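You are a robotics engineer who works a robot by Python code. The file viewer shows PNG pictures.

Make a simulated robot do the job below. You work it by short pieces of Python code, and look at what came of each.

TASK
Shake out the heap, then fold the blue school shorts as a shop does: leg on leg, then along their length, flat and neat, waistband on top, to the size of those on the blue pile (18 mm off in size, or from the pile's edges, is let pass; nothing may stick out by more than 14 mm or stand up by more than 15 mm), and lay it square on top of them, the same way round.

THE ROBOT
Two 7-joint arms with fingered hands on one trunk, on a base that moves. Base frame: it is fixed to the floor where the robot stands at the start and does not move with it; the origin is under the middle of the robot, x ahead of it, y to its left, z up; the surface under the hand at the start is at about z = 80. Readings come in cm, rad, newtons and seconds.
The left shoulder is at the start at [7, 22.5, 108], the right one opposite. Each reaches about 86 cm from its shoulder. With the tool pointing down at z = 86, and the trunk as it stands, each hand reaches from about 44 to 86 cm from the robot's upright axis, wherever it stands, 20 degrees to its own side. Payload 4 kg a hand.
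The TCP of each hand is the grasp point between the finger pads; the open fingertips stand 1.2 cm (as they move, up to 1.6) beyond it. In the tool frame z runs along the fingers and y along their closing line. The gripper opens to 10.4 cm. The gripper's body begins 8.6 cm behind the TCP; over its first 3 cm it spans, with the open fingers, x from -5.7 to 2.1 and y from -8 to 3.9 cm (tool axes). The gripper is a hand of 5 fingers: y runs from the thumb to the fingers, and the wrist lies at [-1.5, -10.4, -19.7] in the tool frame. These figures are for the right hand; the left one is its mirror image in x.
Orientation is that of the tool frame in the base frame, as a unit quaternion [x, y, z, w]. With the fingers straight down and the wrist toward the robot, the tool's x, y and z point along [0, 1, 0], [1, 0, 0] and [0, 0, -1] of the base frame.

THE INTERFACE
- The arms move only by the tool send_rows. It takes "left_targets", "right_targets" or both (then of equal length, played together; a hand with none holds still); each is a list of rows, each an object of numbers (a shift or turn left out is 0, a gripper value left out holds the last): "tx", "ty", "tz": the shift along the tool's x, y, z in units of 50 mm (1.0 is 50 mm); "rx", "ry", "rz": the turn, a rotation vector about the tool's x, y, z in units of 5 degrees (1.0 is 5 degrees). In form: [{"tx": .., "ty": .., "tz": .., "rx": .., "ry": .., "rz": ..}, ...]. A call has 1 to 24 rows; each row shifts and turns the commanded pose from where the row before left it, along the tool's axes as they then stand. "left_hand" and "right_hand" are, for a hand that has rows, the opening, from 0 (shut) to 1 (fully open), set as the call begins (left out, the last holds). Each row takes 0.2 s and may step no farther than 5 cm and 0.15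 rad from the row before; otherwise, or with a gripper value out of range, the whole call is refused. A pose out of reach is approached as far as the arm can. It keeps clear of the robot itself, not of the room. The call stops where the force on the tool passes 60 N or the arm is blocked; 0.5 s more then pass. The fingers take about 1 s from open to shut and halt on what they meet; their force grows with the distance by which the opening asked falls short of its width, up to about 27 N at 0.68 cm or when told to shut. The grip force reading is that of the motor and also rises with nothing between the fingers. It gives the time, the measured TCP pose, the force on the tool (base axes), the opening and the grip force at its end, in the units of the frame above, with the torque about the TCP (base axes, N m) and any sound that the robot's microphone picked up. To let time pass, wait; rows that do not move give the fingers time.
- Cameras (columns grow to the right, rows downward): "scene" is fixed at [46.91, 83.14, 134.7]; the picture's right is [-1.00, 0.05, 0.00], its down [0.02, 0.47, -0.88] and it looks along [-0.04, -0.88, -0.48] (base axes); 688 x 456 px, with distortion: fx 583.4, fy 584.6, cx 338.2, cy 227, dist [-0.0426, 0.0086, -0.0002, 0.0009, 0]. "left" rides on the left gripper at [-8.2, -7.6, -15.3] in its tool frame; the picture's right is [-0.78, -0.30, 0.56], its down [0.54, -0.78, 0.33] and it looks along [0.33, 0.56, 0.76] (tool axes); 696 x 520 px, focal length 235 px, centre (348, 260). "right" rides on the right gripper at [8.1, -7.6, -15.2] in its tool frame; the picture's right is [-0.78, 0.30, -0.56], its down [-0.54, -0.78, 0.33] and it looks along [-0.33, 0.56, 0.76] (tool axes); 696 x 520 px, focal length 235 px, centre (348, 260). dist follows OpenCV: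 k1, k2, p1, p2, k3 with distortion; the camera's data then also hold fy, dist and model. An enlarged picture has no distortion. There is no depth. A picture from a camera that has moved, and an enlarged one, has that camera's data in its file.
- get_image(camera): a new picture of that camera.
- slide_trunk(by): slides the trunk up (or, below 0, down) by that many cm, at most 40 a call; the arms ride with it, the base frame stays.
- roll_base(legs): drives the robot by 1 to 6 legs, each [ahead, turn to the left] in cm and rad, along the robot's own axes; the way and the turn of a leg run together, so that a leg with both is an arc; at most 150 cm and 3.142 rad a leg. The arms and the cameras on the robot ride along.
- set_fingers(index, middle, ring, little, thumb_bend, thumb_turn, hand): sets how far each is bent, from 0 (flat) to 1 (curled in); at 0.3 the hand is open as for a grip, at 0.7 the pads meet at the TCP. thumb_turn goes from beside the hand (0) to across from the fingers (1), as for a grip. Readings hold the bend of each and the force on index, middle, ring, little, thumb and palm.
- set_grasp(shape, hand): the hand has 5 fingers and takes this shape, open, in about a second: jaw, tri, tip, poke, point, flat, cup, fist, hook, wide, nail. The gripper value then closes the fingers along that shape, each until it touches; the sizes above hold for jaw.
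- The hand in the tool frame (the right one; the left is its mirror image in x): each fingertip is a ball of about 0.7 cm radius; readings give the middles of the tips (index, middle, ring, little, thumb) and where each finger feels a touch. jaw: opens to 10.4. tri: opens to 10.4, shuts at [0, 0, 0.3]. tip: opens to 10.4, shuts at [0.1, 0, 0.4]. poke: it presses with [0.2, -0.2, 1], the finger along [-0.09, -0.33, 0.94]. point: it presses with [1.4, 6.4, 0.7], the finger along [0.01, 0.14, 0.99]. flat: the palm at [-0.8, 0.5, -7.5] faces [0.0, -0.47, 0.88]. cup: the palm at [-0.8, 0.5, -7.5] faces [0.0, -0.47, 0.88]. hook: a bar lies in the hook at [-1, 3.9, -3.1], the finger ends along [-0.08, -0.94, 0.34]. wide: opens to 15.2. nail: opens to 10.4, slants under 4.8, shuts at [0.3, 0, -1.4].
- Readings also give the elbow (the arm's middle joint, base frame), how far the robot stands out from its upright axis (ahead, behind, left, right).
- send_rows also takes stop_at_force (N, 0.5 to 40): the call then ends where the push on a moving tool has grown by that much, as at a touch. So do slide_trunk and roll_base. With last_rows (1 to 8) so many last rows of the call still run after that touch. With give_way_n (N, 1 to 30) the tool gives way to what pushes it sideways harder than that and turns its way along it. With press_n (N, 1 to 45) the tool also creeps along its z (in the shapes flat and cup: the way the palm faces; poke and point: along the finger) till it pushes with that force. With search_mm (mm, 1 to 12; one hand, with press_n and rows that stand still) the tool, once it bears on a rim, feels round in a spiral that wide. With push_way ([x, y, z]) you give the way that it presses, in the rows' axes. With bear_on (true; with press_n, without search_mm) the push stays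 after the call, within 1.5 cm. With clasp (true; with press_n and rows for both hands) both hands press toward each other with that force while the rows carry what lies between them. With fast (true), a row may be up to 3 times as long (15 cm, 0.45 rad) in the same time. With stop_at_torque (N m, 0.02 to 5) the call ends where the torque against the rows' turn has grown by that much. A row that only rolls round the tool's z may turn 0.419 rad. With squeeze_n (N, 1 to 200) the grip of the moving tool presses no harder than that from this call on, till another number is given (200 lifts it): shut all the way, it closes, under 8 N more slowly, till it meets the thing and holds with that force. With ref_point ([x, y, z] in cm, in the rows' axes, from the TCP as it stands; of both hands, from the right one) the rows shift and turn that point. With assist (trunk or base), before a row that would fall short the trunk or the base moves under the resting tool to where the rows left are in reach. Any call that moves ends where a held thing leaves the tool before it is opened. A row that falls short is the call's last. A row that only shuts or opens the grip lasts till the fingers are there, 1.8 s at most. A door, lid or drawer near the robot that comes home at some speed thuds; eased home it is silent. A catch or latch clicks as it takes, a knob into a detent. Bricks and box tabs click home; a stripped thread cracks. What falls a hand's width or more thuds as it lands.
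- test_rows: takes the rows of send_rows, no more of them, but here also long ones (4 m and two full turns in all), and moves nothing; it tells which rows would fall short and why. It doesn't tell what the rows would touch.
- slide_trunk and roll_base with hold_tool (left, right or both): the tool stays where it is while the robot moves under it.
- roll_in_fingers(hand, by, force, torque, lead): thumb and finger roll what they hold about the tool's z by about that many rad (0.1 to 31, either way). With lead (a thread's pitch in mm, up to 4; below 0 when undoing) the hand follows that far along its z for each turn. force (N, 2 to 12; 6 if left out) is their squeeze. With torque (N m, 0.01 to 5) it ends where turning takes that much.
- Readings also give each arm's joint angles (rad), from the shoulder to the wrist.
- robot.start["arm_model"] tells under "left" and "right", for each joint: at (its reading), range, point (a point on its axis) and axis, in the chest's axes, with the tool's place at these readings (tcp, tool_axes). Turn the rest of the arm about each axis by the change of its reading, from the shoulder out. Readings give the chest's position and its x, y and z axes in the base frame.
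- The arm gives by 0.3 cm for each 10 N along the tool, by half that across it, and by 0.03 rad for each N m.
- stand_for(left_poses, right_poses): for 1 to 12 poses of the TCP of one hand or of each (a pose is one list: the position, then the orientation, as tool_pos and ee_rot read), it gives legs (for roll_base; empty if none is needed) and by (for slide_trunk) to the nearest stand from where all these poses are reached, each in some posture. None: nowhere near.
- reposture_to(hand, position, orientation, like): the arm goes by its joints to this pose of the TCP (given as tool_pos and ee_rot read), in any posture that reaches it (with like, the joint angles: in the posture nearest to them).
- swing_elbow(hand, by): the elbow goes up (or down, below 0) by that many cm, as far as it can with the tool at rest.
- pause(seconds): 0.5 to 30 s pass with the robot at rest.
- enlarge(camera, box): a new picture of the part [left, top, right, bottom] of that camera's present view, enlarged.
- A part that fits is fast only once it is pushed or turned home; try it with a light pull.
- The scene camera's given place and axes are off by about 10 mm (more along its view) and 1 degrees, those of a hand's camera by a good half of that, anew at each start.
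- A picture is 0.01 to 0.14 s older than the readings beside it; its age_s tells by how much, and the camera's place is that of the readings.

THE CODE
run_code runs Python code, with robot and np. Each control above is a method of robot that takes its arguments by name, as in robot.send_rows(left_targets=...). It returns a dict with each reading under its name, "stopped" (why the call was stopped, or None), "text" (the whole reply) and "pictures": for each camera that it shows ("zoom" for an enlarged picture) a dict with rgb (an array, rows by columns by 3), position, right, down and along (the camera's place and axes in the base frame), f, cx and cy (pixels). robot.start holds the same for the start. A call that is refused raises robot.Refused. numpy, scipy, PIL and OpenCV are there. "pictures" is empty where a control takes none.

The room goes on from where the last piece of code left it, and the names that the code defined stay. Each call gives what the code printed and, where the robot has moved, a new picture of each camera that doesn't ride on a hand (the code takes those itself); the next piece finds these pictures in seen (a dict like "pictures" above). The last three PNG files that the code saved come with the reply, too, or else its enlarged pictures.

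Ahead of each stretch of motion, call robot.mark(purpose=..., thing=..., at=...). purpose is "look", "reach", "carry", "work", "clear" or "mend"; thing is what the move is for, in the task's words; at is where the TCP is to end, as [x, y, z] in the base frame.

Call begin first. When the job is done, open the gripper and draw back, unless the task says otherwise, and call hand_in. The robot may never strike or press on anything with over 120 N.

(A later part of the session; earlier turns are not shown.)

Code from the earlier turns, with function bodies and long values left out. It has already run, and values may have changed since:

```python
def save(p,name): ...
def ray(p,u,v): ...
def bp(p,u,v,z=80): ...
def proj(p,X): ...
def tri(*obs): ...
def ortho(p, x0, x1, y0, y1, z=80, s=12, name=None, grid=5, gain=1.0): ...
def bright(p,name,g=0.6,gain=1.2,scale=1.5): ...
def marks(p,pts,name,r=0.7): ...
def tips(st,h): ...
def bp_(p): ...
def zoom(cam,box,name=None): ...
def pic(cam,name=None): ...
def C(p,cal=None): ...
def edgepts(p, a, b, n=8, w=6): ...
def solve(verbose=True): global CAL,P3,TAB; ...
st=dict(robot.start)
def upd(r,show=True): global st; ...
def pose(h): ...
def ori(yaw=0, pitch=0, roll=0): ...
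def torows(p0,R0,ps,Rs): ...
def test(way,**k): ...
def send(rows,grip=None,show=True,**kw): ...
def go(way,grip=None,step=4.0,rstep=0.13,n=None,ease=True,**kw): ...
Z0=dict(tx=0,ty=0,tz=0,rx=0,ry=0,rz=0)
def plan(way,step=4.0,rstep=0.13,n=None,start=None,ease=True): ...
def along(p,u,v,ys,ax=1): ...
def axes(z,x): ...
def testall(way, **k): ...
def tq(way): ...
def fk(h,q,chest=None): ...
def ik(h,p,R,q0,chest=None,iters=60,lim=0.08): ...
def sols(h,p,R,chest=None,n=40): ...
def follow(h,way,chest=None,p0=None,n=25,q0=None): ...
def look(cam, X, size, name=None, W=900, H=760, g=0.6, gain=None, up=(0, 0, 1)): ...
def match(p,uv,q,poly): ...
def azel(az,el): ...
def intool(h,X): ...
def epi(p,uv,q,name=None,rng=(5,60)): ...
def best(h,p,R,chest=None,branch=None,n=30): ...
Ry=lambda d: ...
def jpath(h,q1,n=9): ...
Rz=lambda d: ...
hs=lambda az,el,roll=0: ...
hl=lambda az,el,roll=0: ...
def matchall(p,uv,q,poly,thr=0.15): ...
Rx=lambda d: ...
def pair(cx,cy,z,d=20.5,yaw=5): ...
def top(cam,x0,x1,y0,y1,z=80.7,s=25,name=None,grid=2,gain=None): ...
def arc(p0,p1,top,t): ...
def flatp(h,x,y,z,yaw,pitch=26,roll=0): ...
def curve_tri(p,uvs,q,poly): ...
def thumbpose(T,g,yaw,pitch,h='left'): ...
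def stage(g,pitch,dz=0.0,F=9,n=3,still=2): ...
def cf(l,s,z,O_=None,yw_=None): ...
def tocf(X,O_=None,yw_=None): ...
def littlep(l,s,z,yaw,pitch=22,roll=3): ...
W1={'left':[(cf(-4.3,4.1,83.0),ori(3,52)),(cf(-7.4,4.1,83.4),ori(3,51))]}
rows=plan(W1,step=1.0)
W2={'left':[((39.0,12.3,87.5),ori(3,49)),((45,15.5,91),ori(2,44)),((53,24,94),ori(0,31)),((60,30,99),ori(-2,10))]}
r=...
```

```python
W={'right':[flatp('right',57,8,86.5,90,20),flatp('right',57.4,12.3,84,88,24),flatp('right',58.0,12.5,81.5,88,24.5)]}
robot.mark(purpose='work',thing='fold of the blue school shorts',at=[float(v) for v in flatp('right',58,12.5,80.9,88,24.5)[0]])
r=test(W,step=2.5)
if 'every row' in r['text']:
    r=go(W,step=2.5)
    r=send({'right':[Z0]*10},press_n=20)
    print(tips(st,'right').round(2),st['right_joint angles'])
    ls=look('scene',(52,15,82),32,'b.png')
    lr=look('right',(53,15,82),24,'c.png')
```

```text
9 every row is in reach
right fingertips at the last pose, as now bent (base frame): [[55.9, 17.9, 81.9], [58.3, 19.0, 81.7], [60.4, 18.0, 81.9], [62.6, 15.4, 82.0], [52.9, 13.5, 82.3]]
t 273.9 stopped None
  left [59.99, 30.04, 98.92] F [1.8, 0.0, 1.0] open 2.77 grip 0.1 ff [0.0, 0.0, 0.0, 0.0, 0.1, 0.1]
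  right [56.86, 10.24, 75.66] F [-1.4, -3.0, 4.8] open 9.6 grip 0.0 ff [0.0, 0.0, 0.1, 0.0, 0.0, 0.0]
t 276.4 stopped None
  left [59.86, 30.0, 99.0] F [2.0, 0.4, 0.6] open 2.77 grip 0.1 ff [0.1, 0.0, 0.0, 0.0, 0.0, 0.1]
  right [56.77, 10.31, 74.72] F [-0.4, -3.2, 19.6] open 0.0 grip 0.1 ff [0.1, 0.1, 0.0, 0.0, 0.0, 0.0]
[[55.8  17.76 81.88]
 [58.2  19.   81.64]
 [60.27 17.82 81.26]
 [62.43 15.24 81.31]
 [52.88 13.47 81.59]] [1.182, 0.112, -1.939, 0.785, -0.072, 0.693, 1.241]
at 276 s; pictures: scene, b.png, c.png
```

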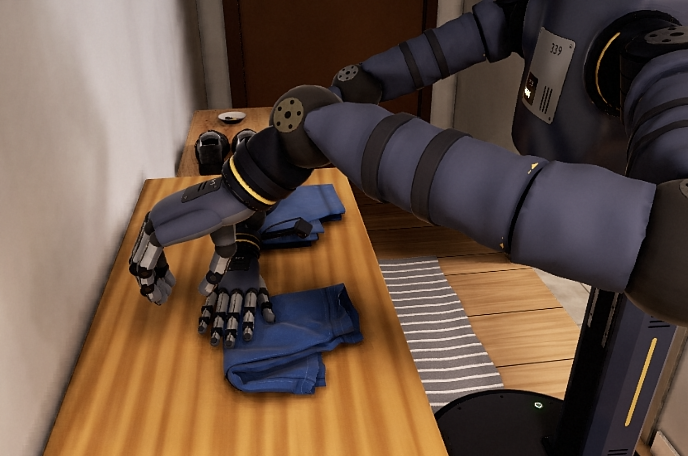

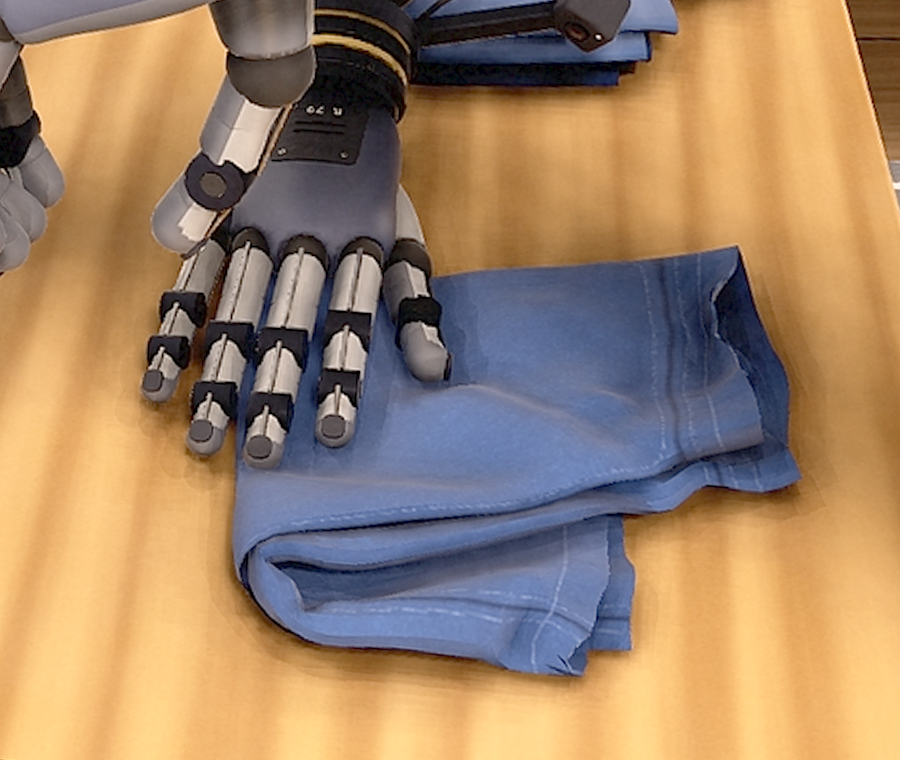

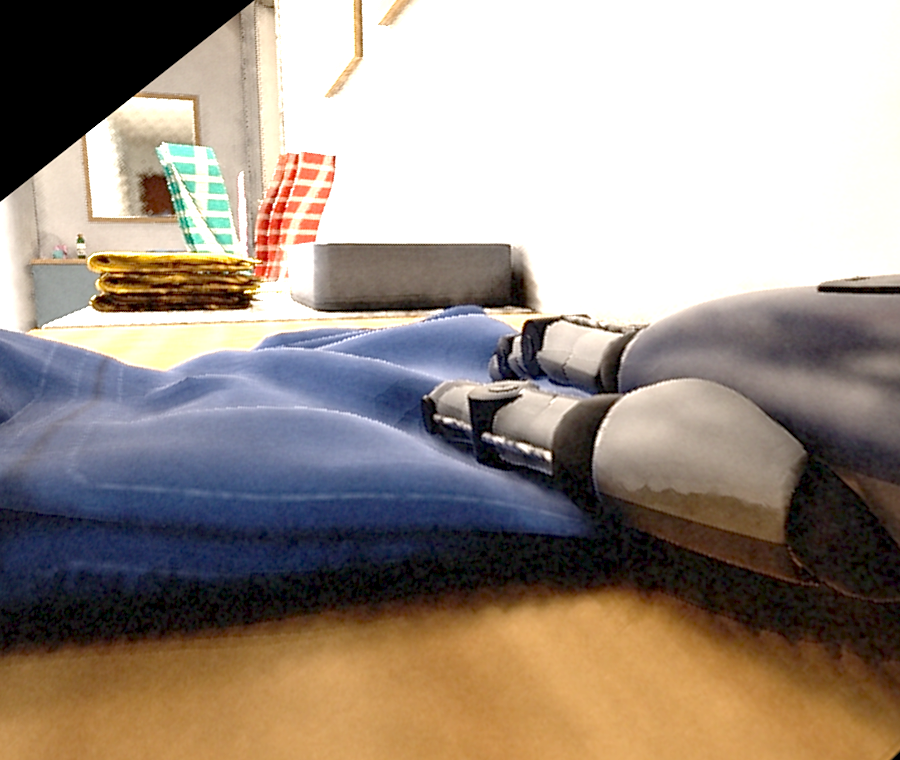

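```python
pr,Rr=pose('right')
W={'right':[(pr+[0,0,3.0],Rr),flatp('right',56.3,17,85.5,84,25),flatp('right',55.8,21.6,84.3,81,26),flatp('right',56.3,21.9,81.5,81,26)]}
robot.mark(purpose='work',thing='fold of the blue school shorts',at=[float(v) for v in flatp('right',56.3,21.9,80.9,81,26)[0]])
r=test(W,step=2.5)
if 'every row' in r['text']:
    r=go(W,step=2.5)
    r=send({'right':[Z0]*10},press_n=20)
    print(tips(st,'right').round(2),st['right_joint angles'])
    ls=look('scene',(52,17,82),32,'b.png')
    lr=look('right',(53,22,82),24,'c.png')
```

```text
8 every row is in reach
right fingertips at the last pose, as now bent (base frame): [[54.9, 27.5, 81.0], [57.5, 28.4, 80.6], [59.5, 27.0, 80.3], [61.3, 24.2, 80.5], [51.6, 23.5, 80.8]]
t 278.6 stopped None
  left [59.92, 30.03, 98.96] F [2.1, 0.3, 0.3] open 2.77 grip 0.0 ff [0.0, 0.1, 0.0, 0.0, 0.1, 0.0]
  right [55.02, 19.76, 74.76] F [0.6, -2.6, 12.9] open 0.0 grip 0.2 ff [0.0, 0.0, 0.0, 0.0, 0.0, 0.0]
t 281.1 stopped None
  left [59.86, 30.01, 99.03] F [1.5, 0.3, 0.8] open 2.77 grip 0.1 ff [0.2, 0.0, 0.0, 0.1, 0.0, 0.1]
  right [55.05, 19.79, 74.67] F [2.0, -2.2, 21.3] open 0.0 grip 0.1 ff [0.1, 0.0, 0.0, 0.0, 0.0, 0.0]
[[55.29 27.59 80.94]
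 [57.63 28.31 80.78]
 [59.6  27.04 80.85]
 [61.39 24.22 81.01]
 [51.7  23.59 81.4 ]] [1.168, -0.058, -1.936, 0.803, -0.152, 0.405, 1.429]
at 281 s; pictures: scene, b.png, c.png
```

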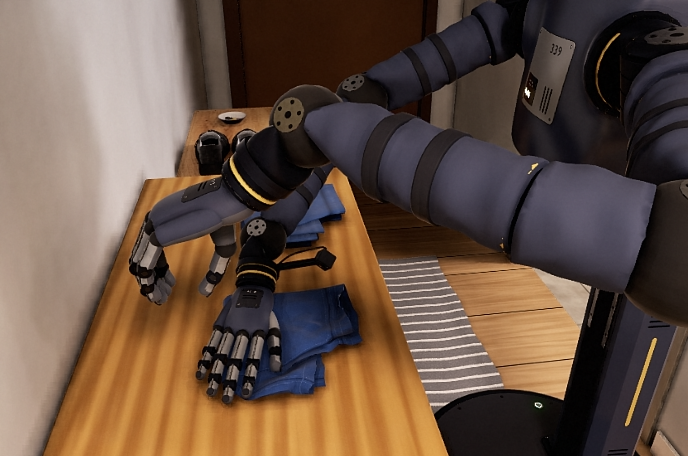

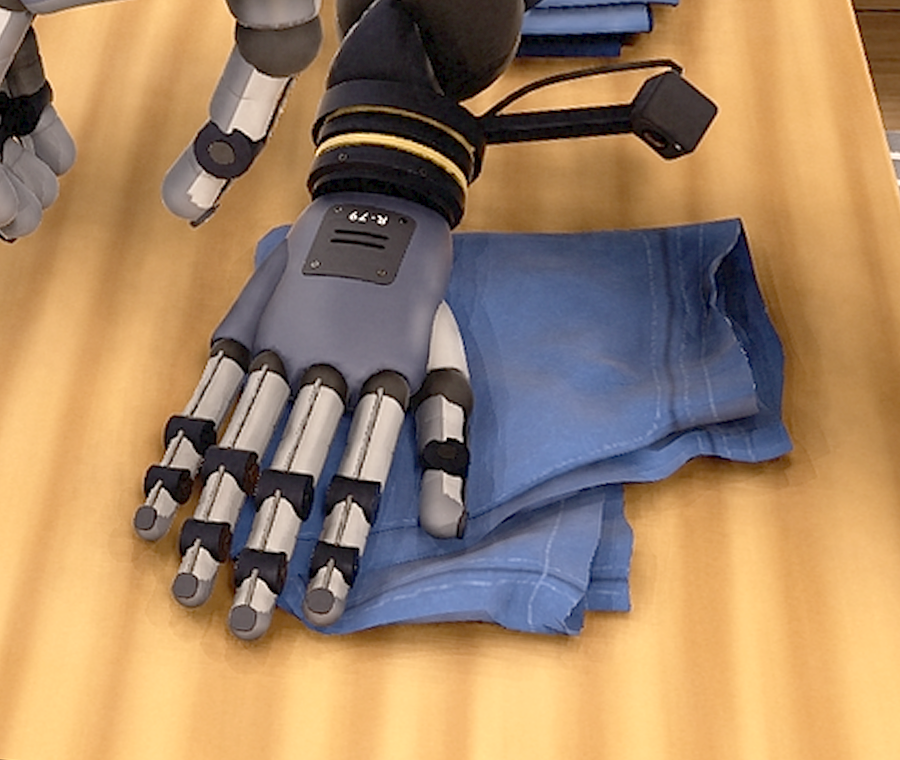

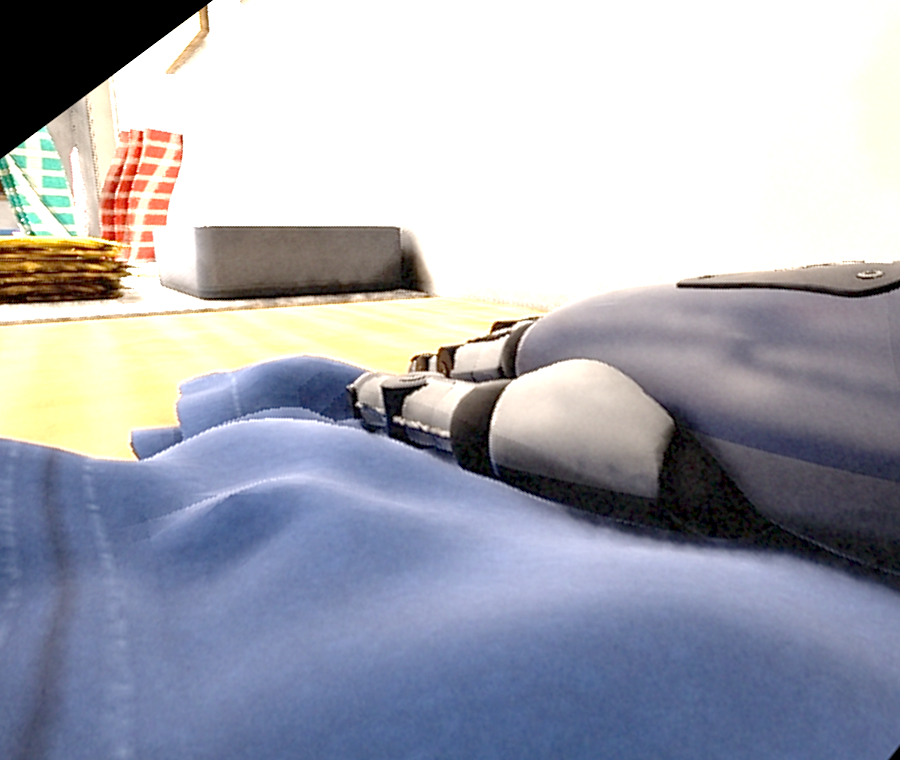

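```python
pr,Rr=pose('right')
W={'right':[(pr+[0,0,4.5],Rr),((55.5,17.5,85),ori(58,18)),((56,16,90),ori(30,10)),((56.5,16,92.5),ori(7,4))],
   'left':[((57,34,99),ori(5,11)),((51,41,97.5),ori(15,13)),((46,46.5,95),ori(26,14)),((42,50,93),ori(35,15))]}
robot.mark(purpose='reach',thing='folded blue school shorts',at=[58,16.5,81.5])
r=test(W)
if 'every row' in r['text']:
    r=go(W)
    r=upd(robot.set_grasp(shape='jaw',hand='right'))
    print(st['left_joint angles'],st['right_joint angles'],st['right_elbow'])
    ls=look('scene',(50,17,82),30,'b.png')
    bright(pic('right'),'c.png')
    top('scene',36,68,2,34,z=82.0,s=26,name='d.png',grid=2)
```

```text
13 every row is in reach
left fingertips at the last pose, as now bent (base frame): [[44.0, 50.6, 93.0], [43.1, 52.0, 93.1], [42.1, 53.4, 93.4], [41.2, 54.5, 94.7], [40.5, 48.8, 92.2]]
right fingertips at the last pose, as now bent (base frame): [[65.4, 18.3, 94.8], [66.6, 16.2, 94.3], [65.9, 13.9, 94.8], [64.0, 11.5, 95.8], [60.9, 20.7, 96.6]]
t 284.2 stopped None
  left [42.09, 50.03, 92.94] F [1.5, -0.4, 1.8] open 2.77 grip 0.0 ff [0.0, 0.0, 0.1, 0.0, 0.1, 0.1]
  right [56.09, 16.03, 91.46] F [-0.8, -0.8, 0.3] open 9.6 grip 0.0 ff [0.0, 0.0, 0.0, 0.0, 0.1, 0.0]
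t 285.1 stopped None
  left [42.12, 49.99, 92.89] F [1.7, -0.3, 2.1] open 2.77 grip 0.1 ff [0.0, 0.2, 0.0, 0.0, 0.0, 0.1]
  right [56.08, 16.05, 91.44] F [-1.2, -0.6, 0.3] open 9.74 grip 0.1 ff [0.1, 0.0, 0.0, 0.1, 0.0, 0.1]
[1.11, 1.787, -1.475, 2.272, 0.426, -1.026, 1.578] [1.702, -0.159, -1.95, 1.367, 1.002, -1.164, 1.637] [39.1, -15.4, 120.7]
at 285 s; pictures: scene, b.png, c.png, d.png
```

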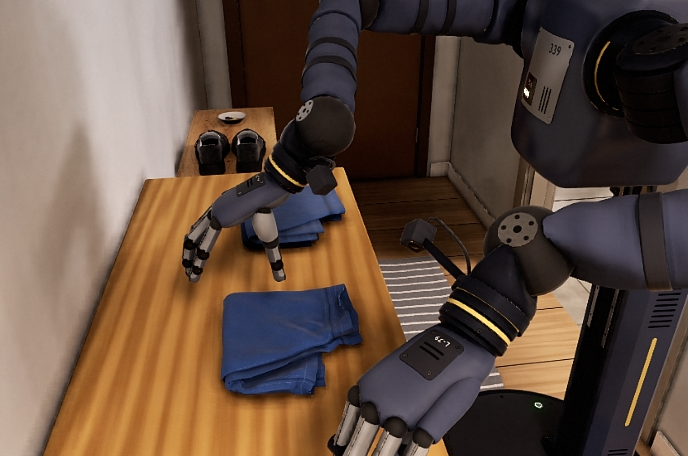

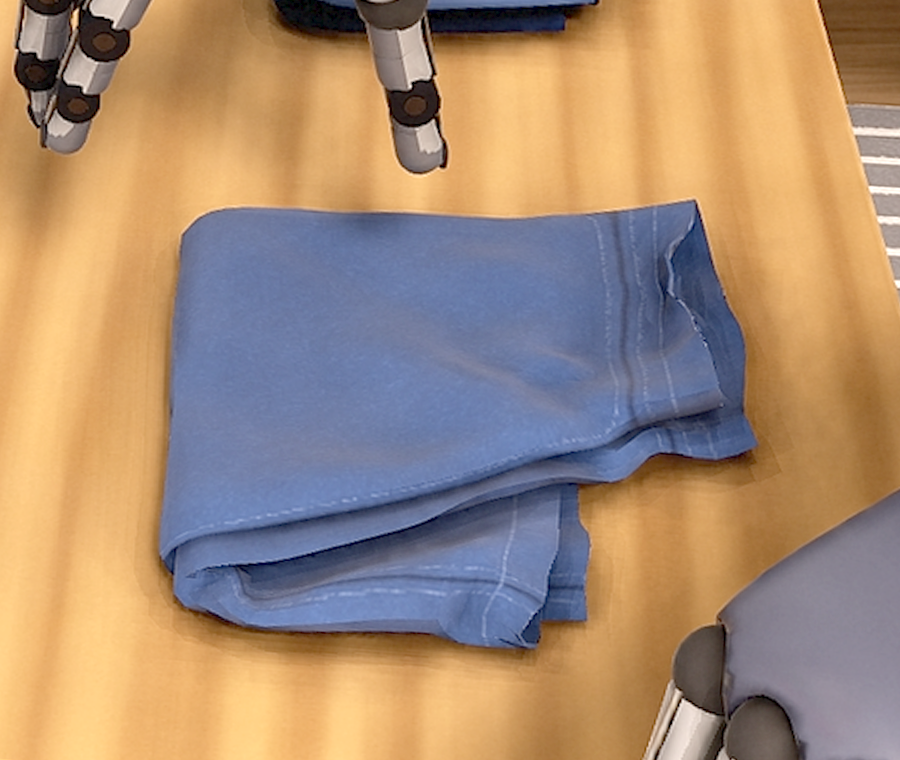

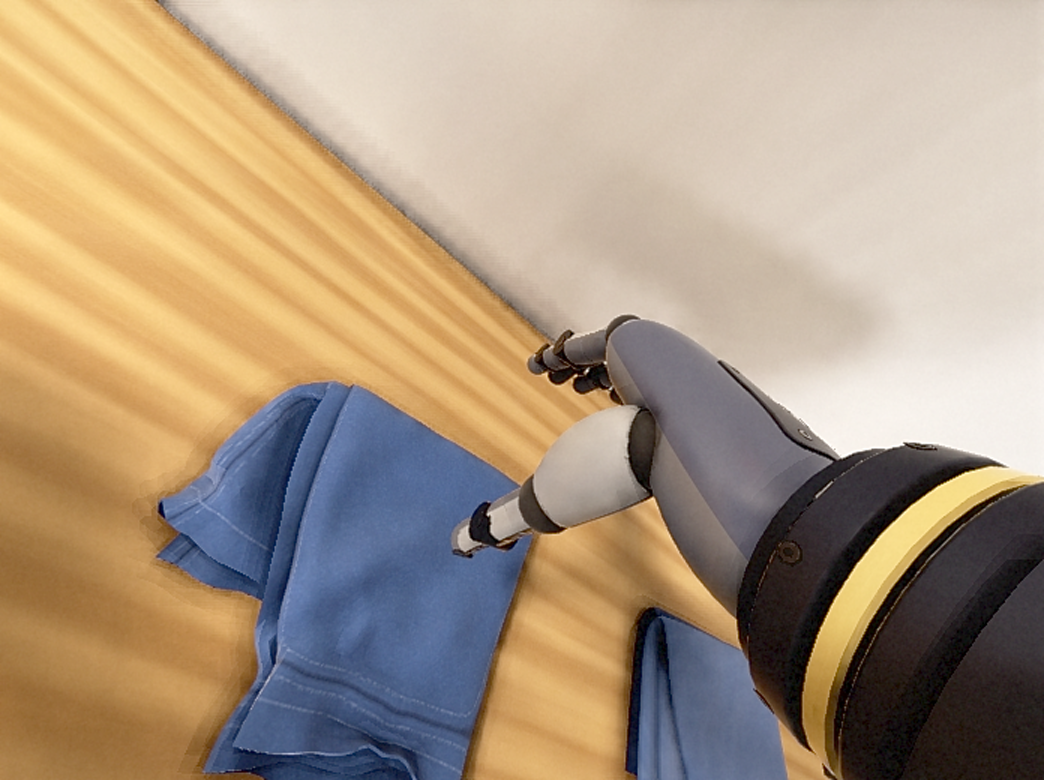

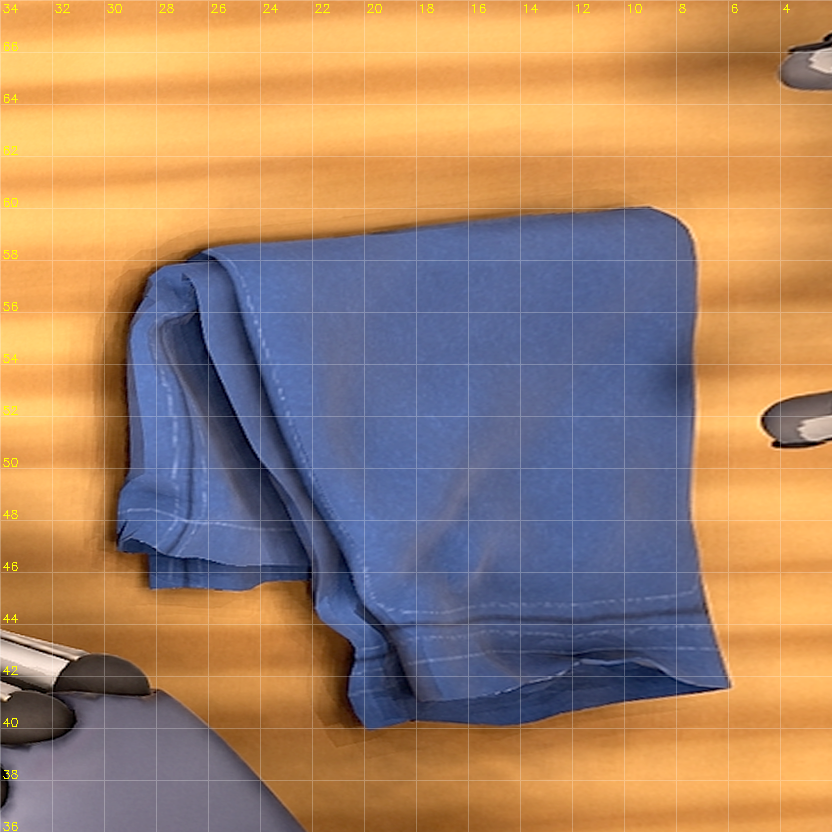

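```python
lr=look('right',(51,16,82),30,'c.png',up=(1,0,0))
lp=look('scene',(51,-19,82),28,'b.png')
lpr=look('right',(53,-15,82),28,'d.png')
```

```text
at 285 s; pictures: c.png, b.png, d.png
```

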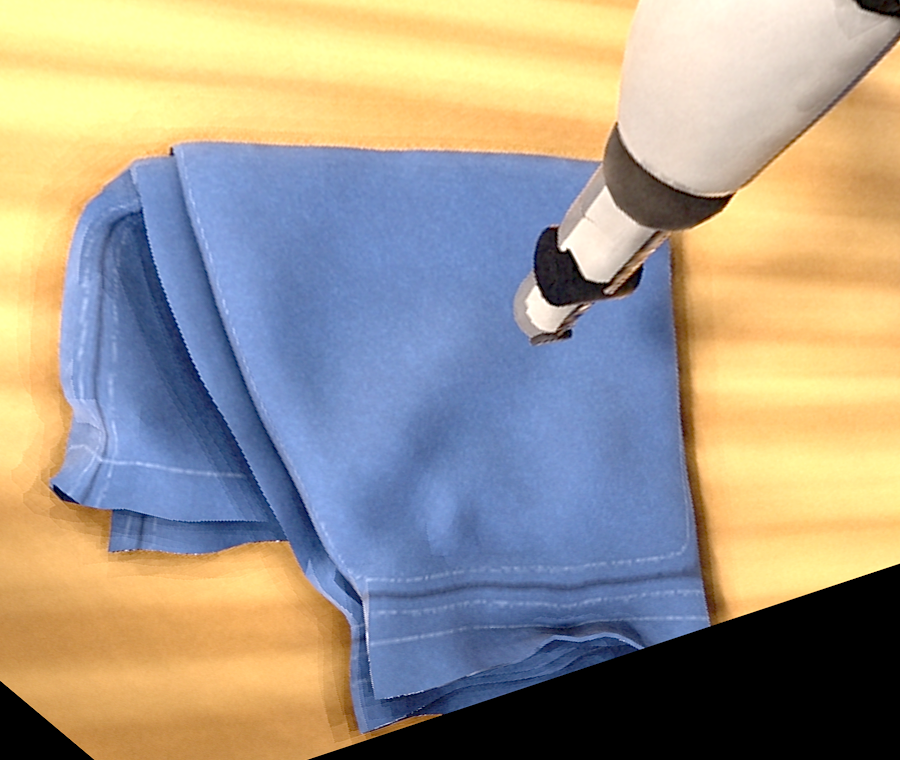

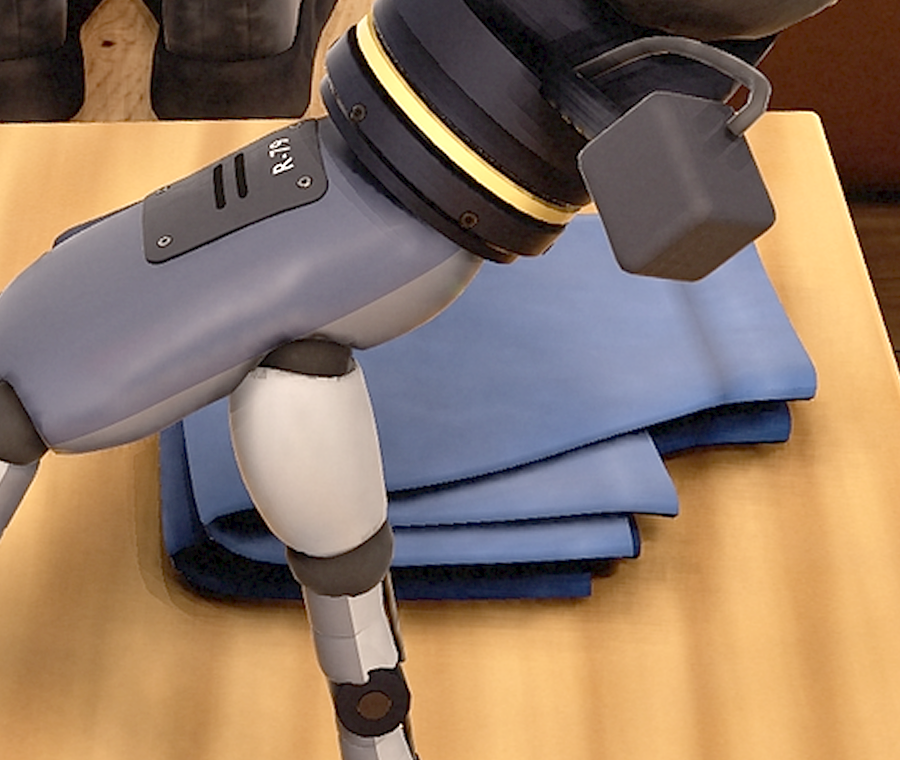

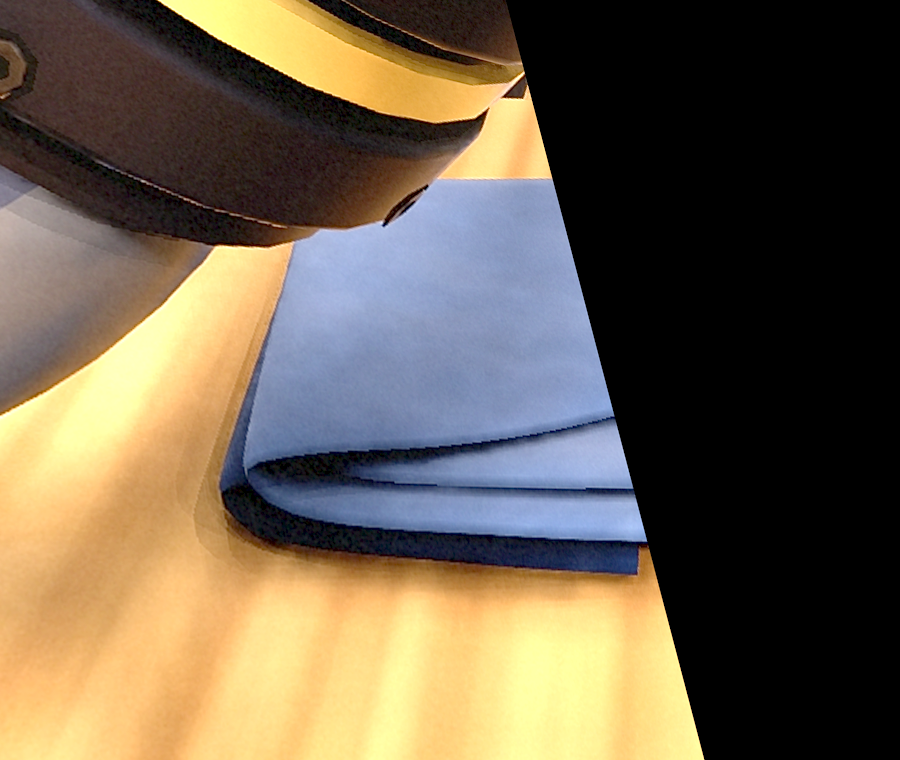

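```python
PK={}
for n,o in dict(foldL_top=((ls,165,552),(lr,175,147)),foldL_mid=((ls,180,582),(lr,132,165)),hem_bot=((ls,585,619),(lr,108,551)),hem_top=((ls,537,646),(lr,53,485)),
                band_outerL=((ls,722,402),(lr,375,697)),band_innerL=((ls,757,448),(lr,361,731)),band_dent=((ls,668,272),(lr,600,637))).items():
    X,e=tri(*o); PK[n]=X; print(n,X.round(2),e,tocf(X))
edge_r=[(668,235),(676,330),(684,430),(695,520),(711,625)]
for uv in [(230,209),(350,213),(480,217),(600,212),(690,200)]:
    X,e,_=match(ls,uv,lr,edge_r); print('right edge',uv,X.round(2),round(e,2),tocf(X))
seam_r=[(175,147),(200,250),(235,355),(280,460),(320,535),(360,590)]
for uv in [(230,522),(330,503),(430,484),(520,460),(600,437)]:
    X,e,_=match(ls,uv,lr,seam_r); print('top side edge',uv,X.round(2),round(e,2),tocf(X))
for u,v in [(200,143),(300,147),(400,150),(500,155),(600,161)]: print('fold',tocf(bp(lr,u,v,81.4)))
print('pile foldL',tri((lp,208,525),(lpr,246,472)),'pile lower hem',tri((lp,590,596),(lpr,637,574)))
```

```text
foldL_top [58.43 25.2  81.33] [0.02, 0.02] [12.98 15.48 81.33]
foldL_mid [57.73 26.46 81.22] [0.09, 0.09] [12.39 16.79 81.22]
hem_bot [45.41 26.31 80.17] [0.04, 0.04] [ 0.1  17.71 80.17]
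hem_top [47.1  27.94 80.57] [0.29, 0.29] [ 1.93 19.2  80.57]
band_outerL [41.16 18.43 82.55] [0.12, 0.12] [-4.81 10.24 82.55]
band_innerL [39.86 18.49 80.7 ] [0.09, 0.09] [-6.1  10.41 80.7 ]
band_dent [42.68 11.04 82.39] [0.01, 0.01] [-3.94  2.75 82.39]
right edge (230, 209) [58.28  6.26 80.82] 0.56 [11.18 -3.38 80.82]
right edge (350, 213) [54.17  7.19 81.84] 0.01 [ 7.16 -2.1  81.84]
right edge (480, 217) [49.42  6.95 81.67] 0.01 [ 2.42 -1.92 81.67]
right edge (600, 212) [45.03  6.75 81.9 ] 0.01 [-1.98 -1.73 81.9 ]
right edge (690, 200) [42.38  6.9  82.55] 0.58 [-4.6  -1.35 82.55]
top side edge (230, 522) [56.43 24.69 82.22] 0.0 [10.94 15.14 82.22]
top side edge (330, 503) [53.41 23.72 82.29] 0.0 [ 7.85 14.44 82.29]
top side edge (430, 484) [50.36 22.47 82.13] 0.01 [ 4.7  13.46 82.13]
top side edge (520, 460) [47.55 21.07 82.06] 0.0 [ 1.78 12.32 82.06]
top side edge (600, 437) [44.99 19.37 81.71] 0.0 [-0.92 10.84 81.71]
fold [13.11 14.7  81.4 ]
fold [13.18 11.43 81.4 ]
fold [13.29  7.9  81.4 ]
fold [13.33  4.09 81.4 ]
fold [13.33 -0.04 81.4 ]
pile foldL (array([57.41, -8.14, 82.75]), [0.03, 0.03]) pile lower hem (array([46.56, -8.4 , 80.56]), [0.02, 0.02])
at 285 s; pictures: none, as the robot has not moved
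```

```python
robot.mark(purpose='reach',thing='folded blue school shorts',at=[float(v) for v in cf(12.1,7.3,81.5)])
W={'right':[(cf(12.2,7.3,86.5),ori(5.5,-4)),(cf(12.2,7.3,83.5),ori(5.5,-6.5)),(cf(12.15,7.3,81.9),ori(5.5,-6.5))]}
r=test(W,step=2)
if 'every row' in r['text']:
    r=go(W,grip={'right':0.40},step=2)
    print([tocf(t) for t in tips(st,'right')])
    r=send({'right':[Z0]*5},press_n=7)
    print([tocf(t) for t in tips(st,'right')],st['right_joint angles'])
    ls=look('scene',(56,17,82),22,'b.png')
    lr=look('right',(56,17,82),24,'c.png')
```

```text
7 every row is in reach
right fingertips at the last pose, as now bent (base frame): [[64.0, 18.1, 81.0], [64.4, 16.4, 80.9], [64.7, 14.7, 81.4], [64.8, 13.1, 83.3], [52.7, 16.7, 82.3]]
t 287.1 stopped None
  left [42.13, 49.98, 92.89] F [1.6, 0.5, 1.6] open 2.77 grip 0.1 ff [0.1, 0.0, 0.0, 0.1, 0.0, 0.0]
  right [58.43, 17.02, 81.96] F [-0.4, -0.4, -0.6] open 4.12 grip 0.2 ff [0.0, 0.1, 0.1, 0.0, 0.0, 0.0]
[array([14.94,  7.94, 81.27]), array([15.04,  6.29, 81.21]), array([15.19,  4.55, 81.59]), array([15.49,  2.99, 82.82]), array([ 9.44,  7.27, 82.01])]
t 288.3 stopped None
  left [42.06, 49.98, 92.92] F [1.7, 0.3, 1.7] open 2.77 grip 0.1 ff [0.0, 0.0, 0.0, 0.1, 0.0, 0.0]
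  right [58.32, 17.04, 81.5] F [2.2, -0.2, 6.9] open 4.22 grip 0.0 ff [0.0, 0.0, 0.0, 0.0, 0.0, 0.0]
[array([14.9 ,  7.96, 80.77]), array([14.93,  6.32, 80.74]), array([15.08,  4.58, 81.12]), array([15.38,  3.02, 82.35]), array([ 9.34,  7.3 , 81.55])] [1.279, -0.232, -1.639, 0.929, 0.834, -1.185, 1.243]
at 288 s; pictures: scene, b.png, c.png
```

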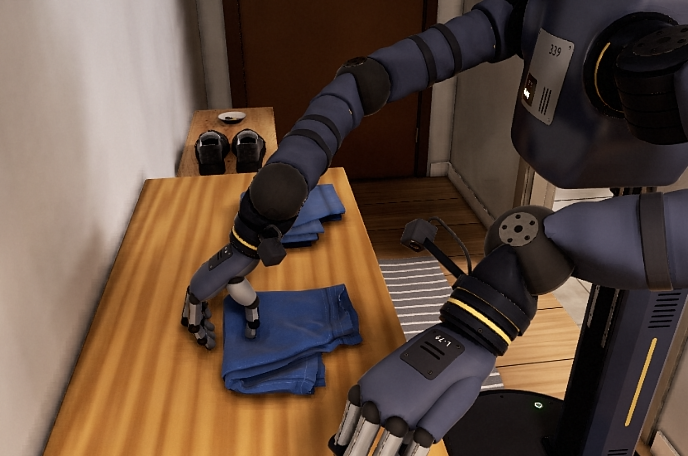

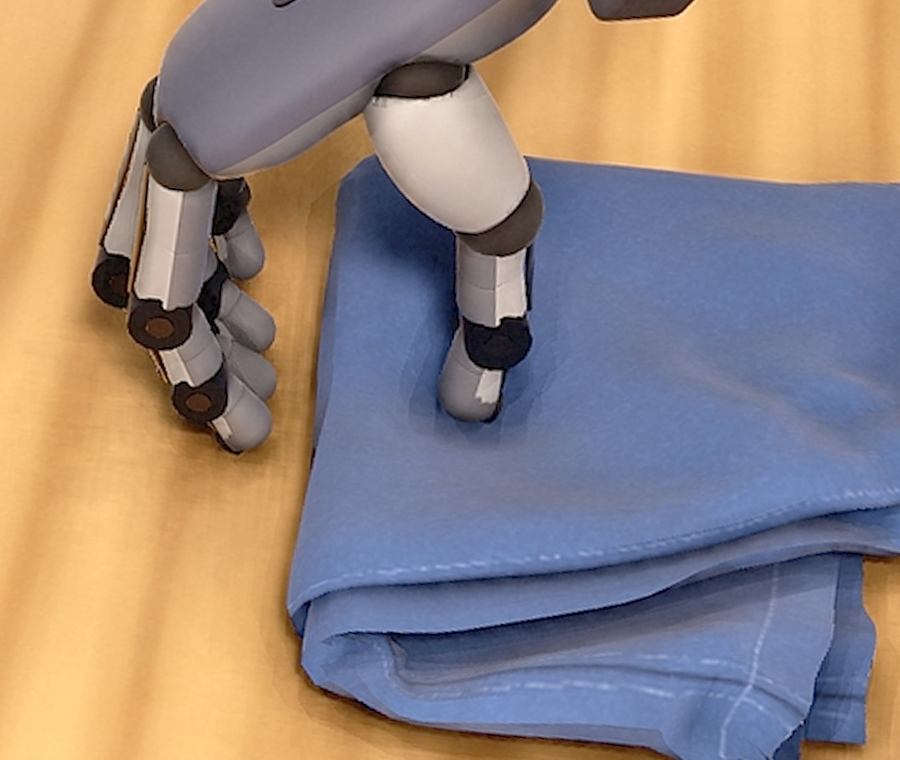

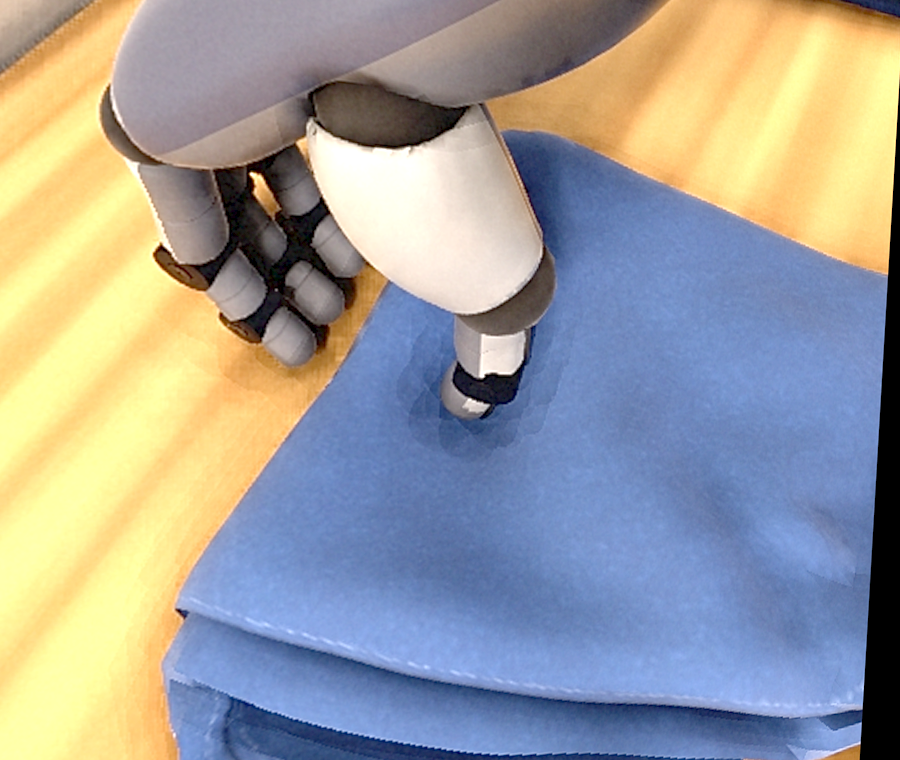

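```python
p,R=pose('right')
rows=plan({'right':[(p+[-0.6,-0.05,0],ori(5.5,-11))]},n=3,ease=False); rows['right']+=[Z0]*7
r=send(rows,grip={'right':0.0},press_n=7)
print([tocf(t) for t in tips(st,'right')],st['right_fingertips'])
ls=look('scene',(53,17,82),28,'b.png')
lr=look('right',(56,17,82),24,'c.png')
```

```text
t 290.8 stopped None
  left [42.07, 49.98, 92.93] F [1.7, 0.9, 2.2] open 2.77 grip 0.0 ff [0.0, 0.0, 0.1, 0.1, 0.0, 0.0]
  right [57.81, 16.9, 81.47] F [2.0, -0.9, 7.3] open 0.13 grip 27.1 ff [0.0, 0.0, 0.0, 0.0, 0.0, 0.0]
[array([11.62,  7.93, 81.08]), array([11.85,  6.12, 81.07]), array([11.72,  4.61, 81.44]), array([12.  ,  2.94, 82.6 ]), array([ 9.33,  7.24, 81.51])] [[0.67, 0.06, 0.38], [-1.14, 0.28, 0.36], [-2.65, 0.08, 0.02], [-4.33, 0.13, -1.16], [-0.01, -2.27, 0.39]]
at 291 s; pictures: scene, b.png, c.png
```

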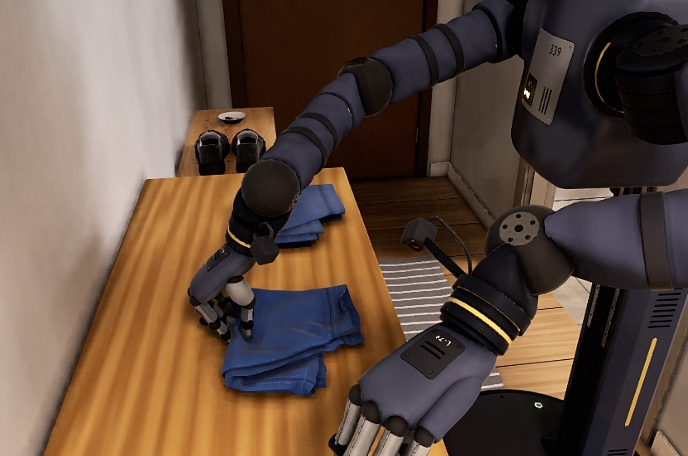

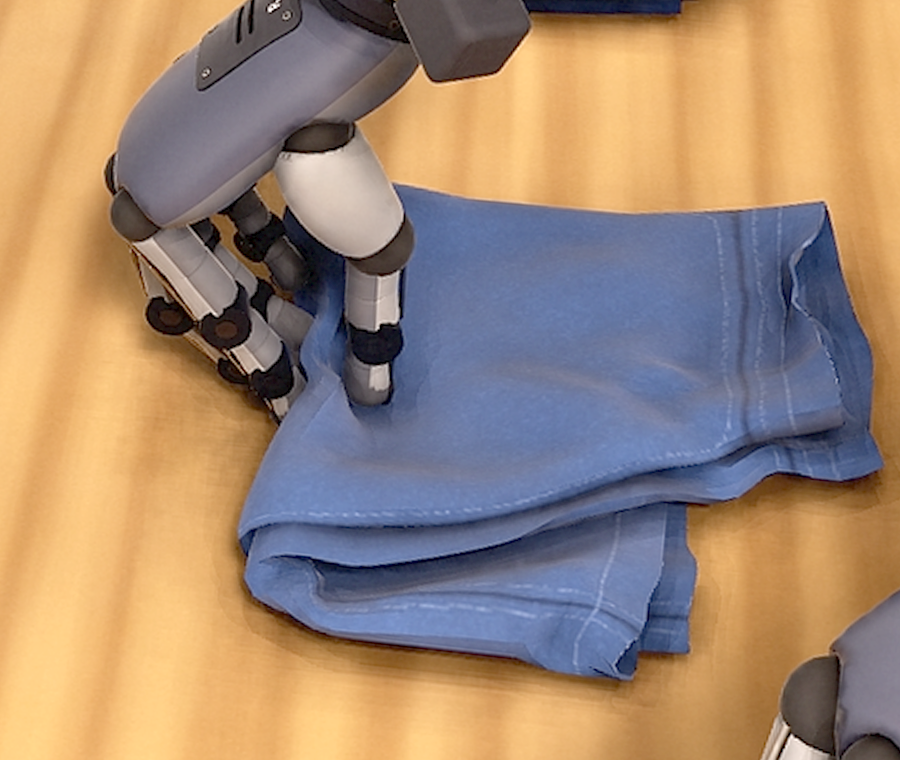

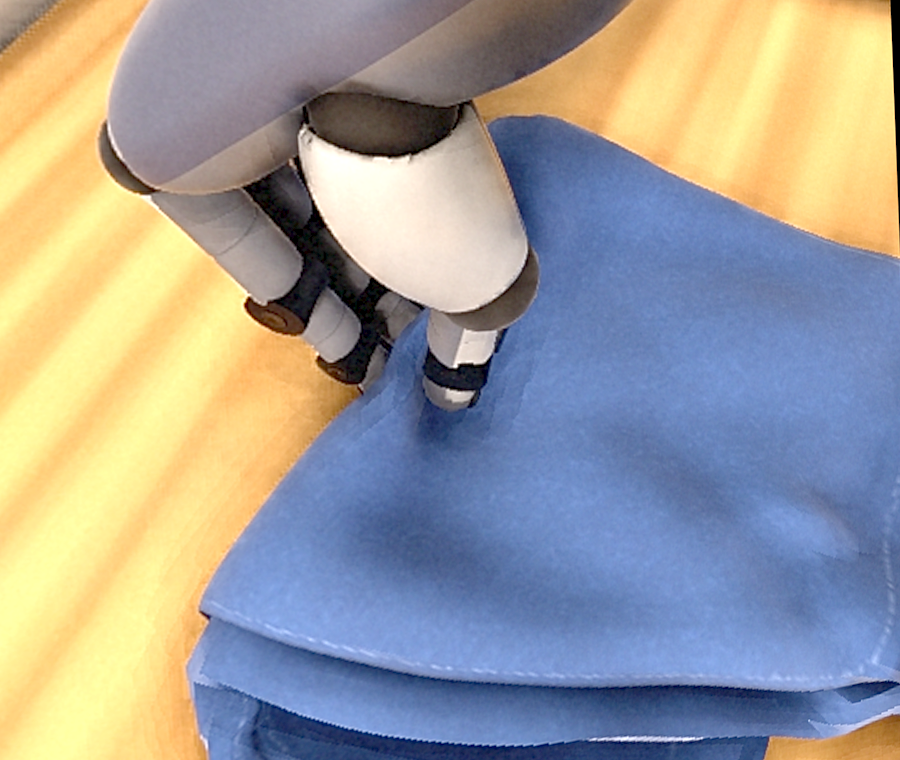

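```python
robot.mark(purpose='carry',thing='folded blue school shorts',at=[57.5,-18.5,84.5])
W={'right':[((57.6,16.9,84.5),ori(5.5,-14)),((56.0,16.3,90),ori(5.5,-19))]}
r=test(W,step=1.6)
if 'every row' in r['text']:
    r=go(W,step=1.6)
    print(st['right_fingertips'],st['right_joint angles'])
    ls=look('scene',(51,17,85),30,'b.png')
    lr=look('right',(52,17,85),30,'c.png')
```

```text
7 every row is in reach
right fingertips at the last pose, as now bent (base frame): [[56.0, 16.9, 89.2], [56.1, 15.0, 89.1], [56.3, 13.6, 89.7], [56.8, 12.1, 90.8], [54.3, 16.2, 89.9]]
t 293.1 stopped None
  left [42.1, 50.01, 92.9] F [1.8, 0.5, 2.4] open 2.77 grip 0.0 ff [0.0, 0.0, 0.0, 0.0, 0.1, 0.0]
  right [55.91, 16.3, 89.74] F [0.5, -0.5, -3.4] open 0.0 grip 26.8 ff [0.1, 0.0, 0.0, 0.1, 0.0, 0.0]
[[0.57, 0.41, 0.49], [-1.32, 0.24, 0.48], [-2.76, -0.02, -0.05], [-4.33, 0.13, -1.16], [0.06, -1.36, 0.35]] [1.389, -0.227, -1.454, 0.939, 1.063, -1.435, 1.066]
at 293 s; pictures: scene, b.png, c.png
```

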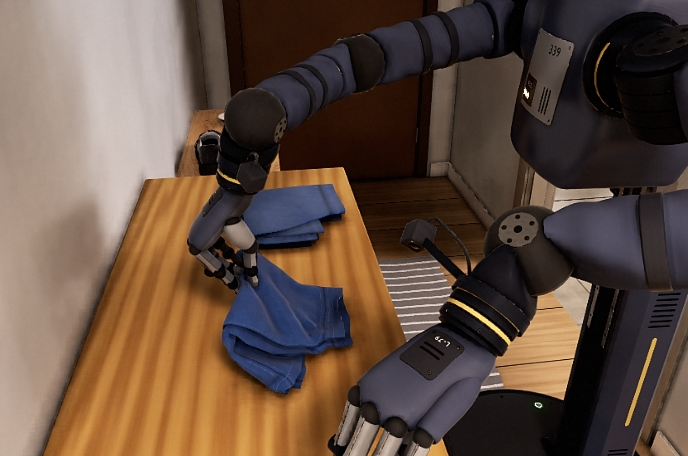

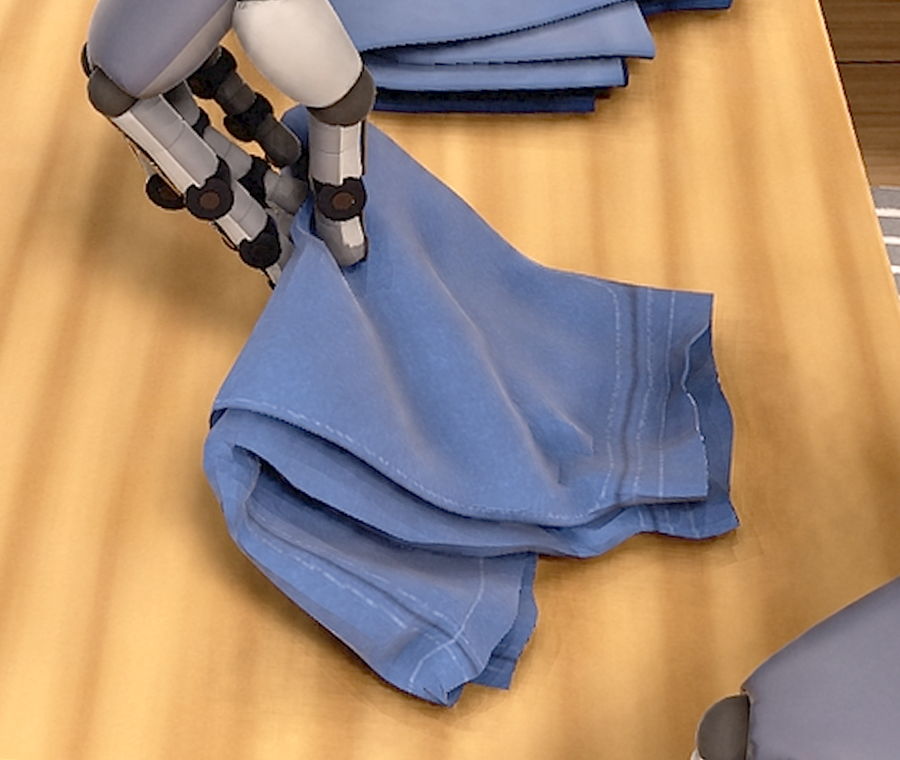

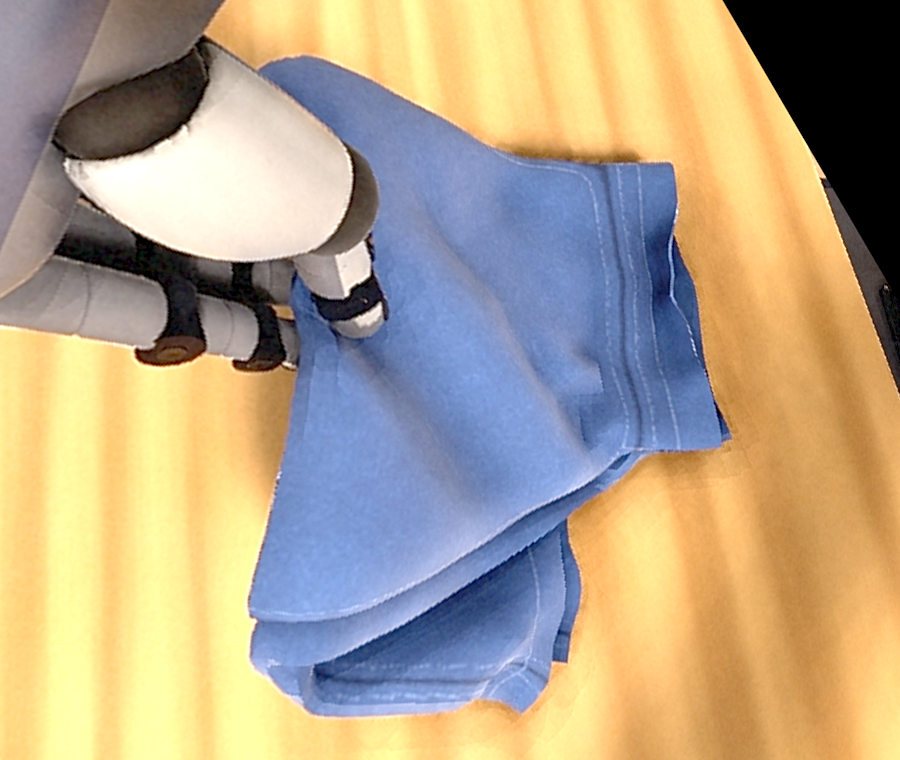

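```python
PO=np.array([56.8,-19.05]); pyw=8.0
def pf(l,s,z): return cf(l,s,z,PO,pyw)
W={'right':[((52.5,15,97),ori(5.5,-22)),((48,9,102.3),ori(6,-25)),((42.5,-8,103.3),ori(7,-25)),(pf(-18,0.5,102),ori(8,-25))]}
print(tq({'right':W['right']+[(pf(-15,0,97),ori(8,-27)),(pf(-7,0,89.8),ori(8,-33)),(pf(0,0,84.8),ori(8,-36))]}))
follow('right',W['right']+[(pf(-15,0,97),ori(8,-27)),(pf(-7,0,89.8),ori(8,-33)),(pf(0,0,84.8),ori(8,-36))])
```

```text
every row is in reach
   right [52.5 15.  97. ] q [ 1.49 -0.16 -1.37  1.13  1.16 -1.62  1.14] elbow [ 39.2  -15.37 114.72] wrist [ 50.36  13.28 119.2 ] err 0.0
   right [ 48.    9.  102.3] q [ 1.52  0.03 -1.28  1.45  1.28 -1.79  1.25] elbow [ 40.04 -21.68 116.12] wrist [ 47.03   7.38 124.59] err 0.0
   right [ 42.5  -8.  103.3] q [ 1.45  0.55 -1.16  2.01  1.42 -1.87  1.26] elbow [ 36.02 -38.12 114.5 ] wrist [ 41.56  -9.63 125.59] err 0.0
   right [ 38.91 -21.06 102.  ] q [ 1.35  1.   -1.05  2.23  1.5  -1.8   1.02] elbow [ 25.96 -49.38 113.85] wrist [ 37.99 -22.71 124.29] err 0.0
   right [ 41.95 -21.14  97.  ] q [ 1.26  0.97 -1.12  2.12  1.37 -1.72  0.94] elbow [ 26.52 -48.64 111.75] wrist [ 41.8  -22.68 119.31] err 0.0
   right [ 49.87 -20.02  89.8 ] q [ 1.21  0.76 -1.23  1.7   1.28 -1.64  0.74] elbow [ 30.91 -43.79 108.81] wrist [ 52.04 -21.24 112.03] err 0.0
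   right [ 56.8  -19.05  84.8 ] q [ 1.21  0.54 -1.27  1.26  1.24 -1.56  0.53] elbow [ 34.63 -37.86 107.41] wrist [ 60.12 -20.1  106.9 ] err 0.0
at 293 s; pictures: scene
```

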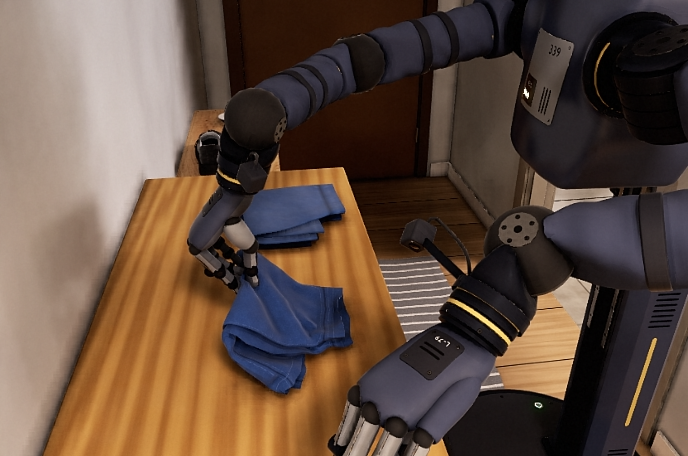

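```python
W={'right':[((53,15.5,96.5),ori(5.5,-22)),((49.5,11,101),ori(6,-25)),((47,3,102.5),ori(6.5,-26))]}
r=go(W,step=2.2)
print(st['right_fingertips'],st['right_joint angles'])
ls=look('scene',(46,3,93),34,'b.png')
bright(pic('right'),'c.png')
```

```text
t 296.0 stopped None
  left [42.11, 50.01, 92.89] F [2.1, 0.8, 2.3] open 2.77 grip 0.1 ff [0.0, 0.0, 0.0, 0.0, 0.1, 0.0]
  right [47.01, 3.13, 102.45] F [-0.2, 1.3, -1.9] open 0.0 grip 27.0 ff [0.0, 0.0, 0.1, 0.0, 0.0, 0.0]
[[0.57, 0.41, 0.49], [-1.32, 0.24, 0.48], [-2.76, -0.02, -0.05], [-4.33, 0.13, -1.16], [0.06, -1.36, 0.35]] [1.677, 0.237, -1.457, 1.623, 1.503, -1.649, 1.265]
at 296 s; pictures: scene, b.png, c.png
```

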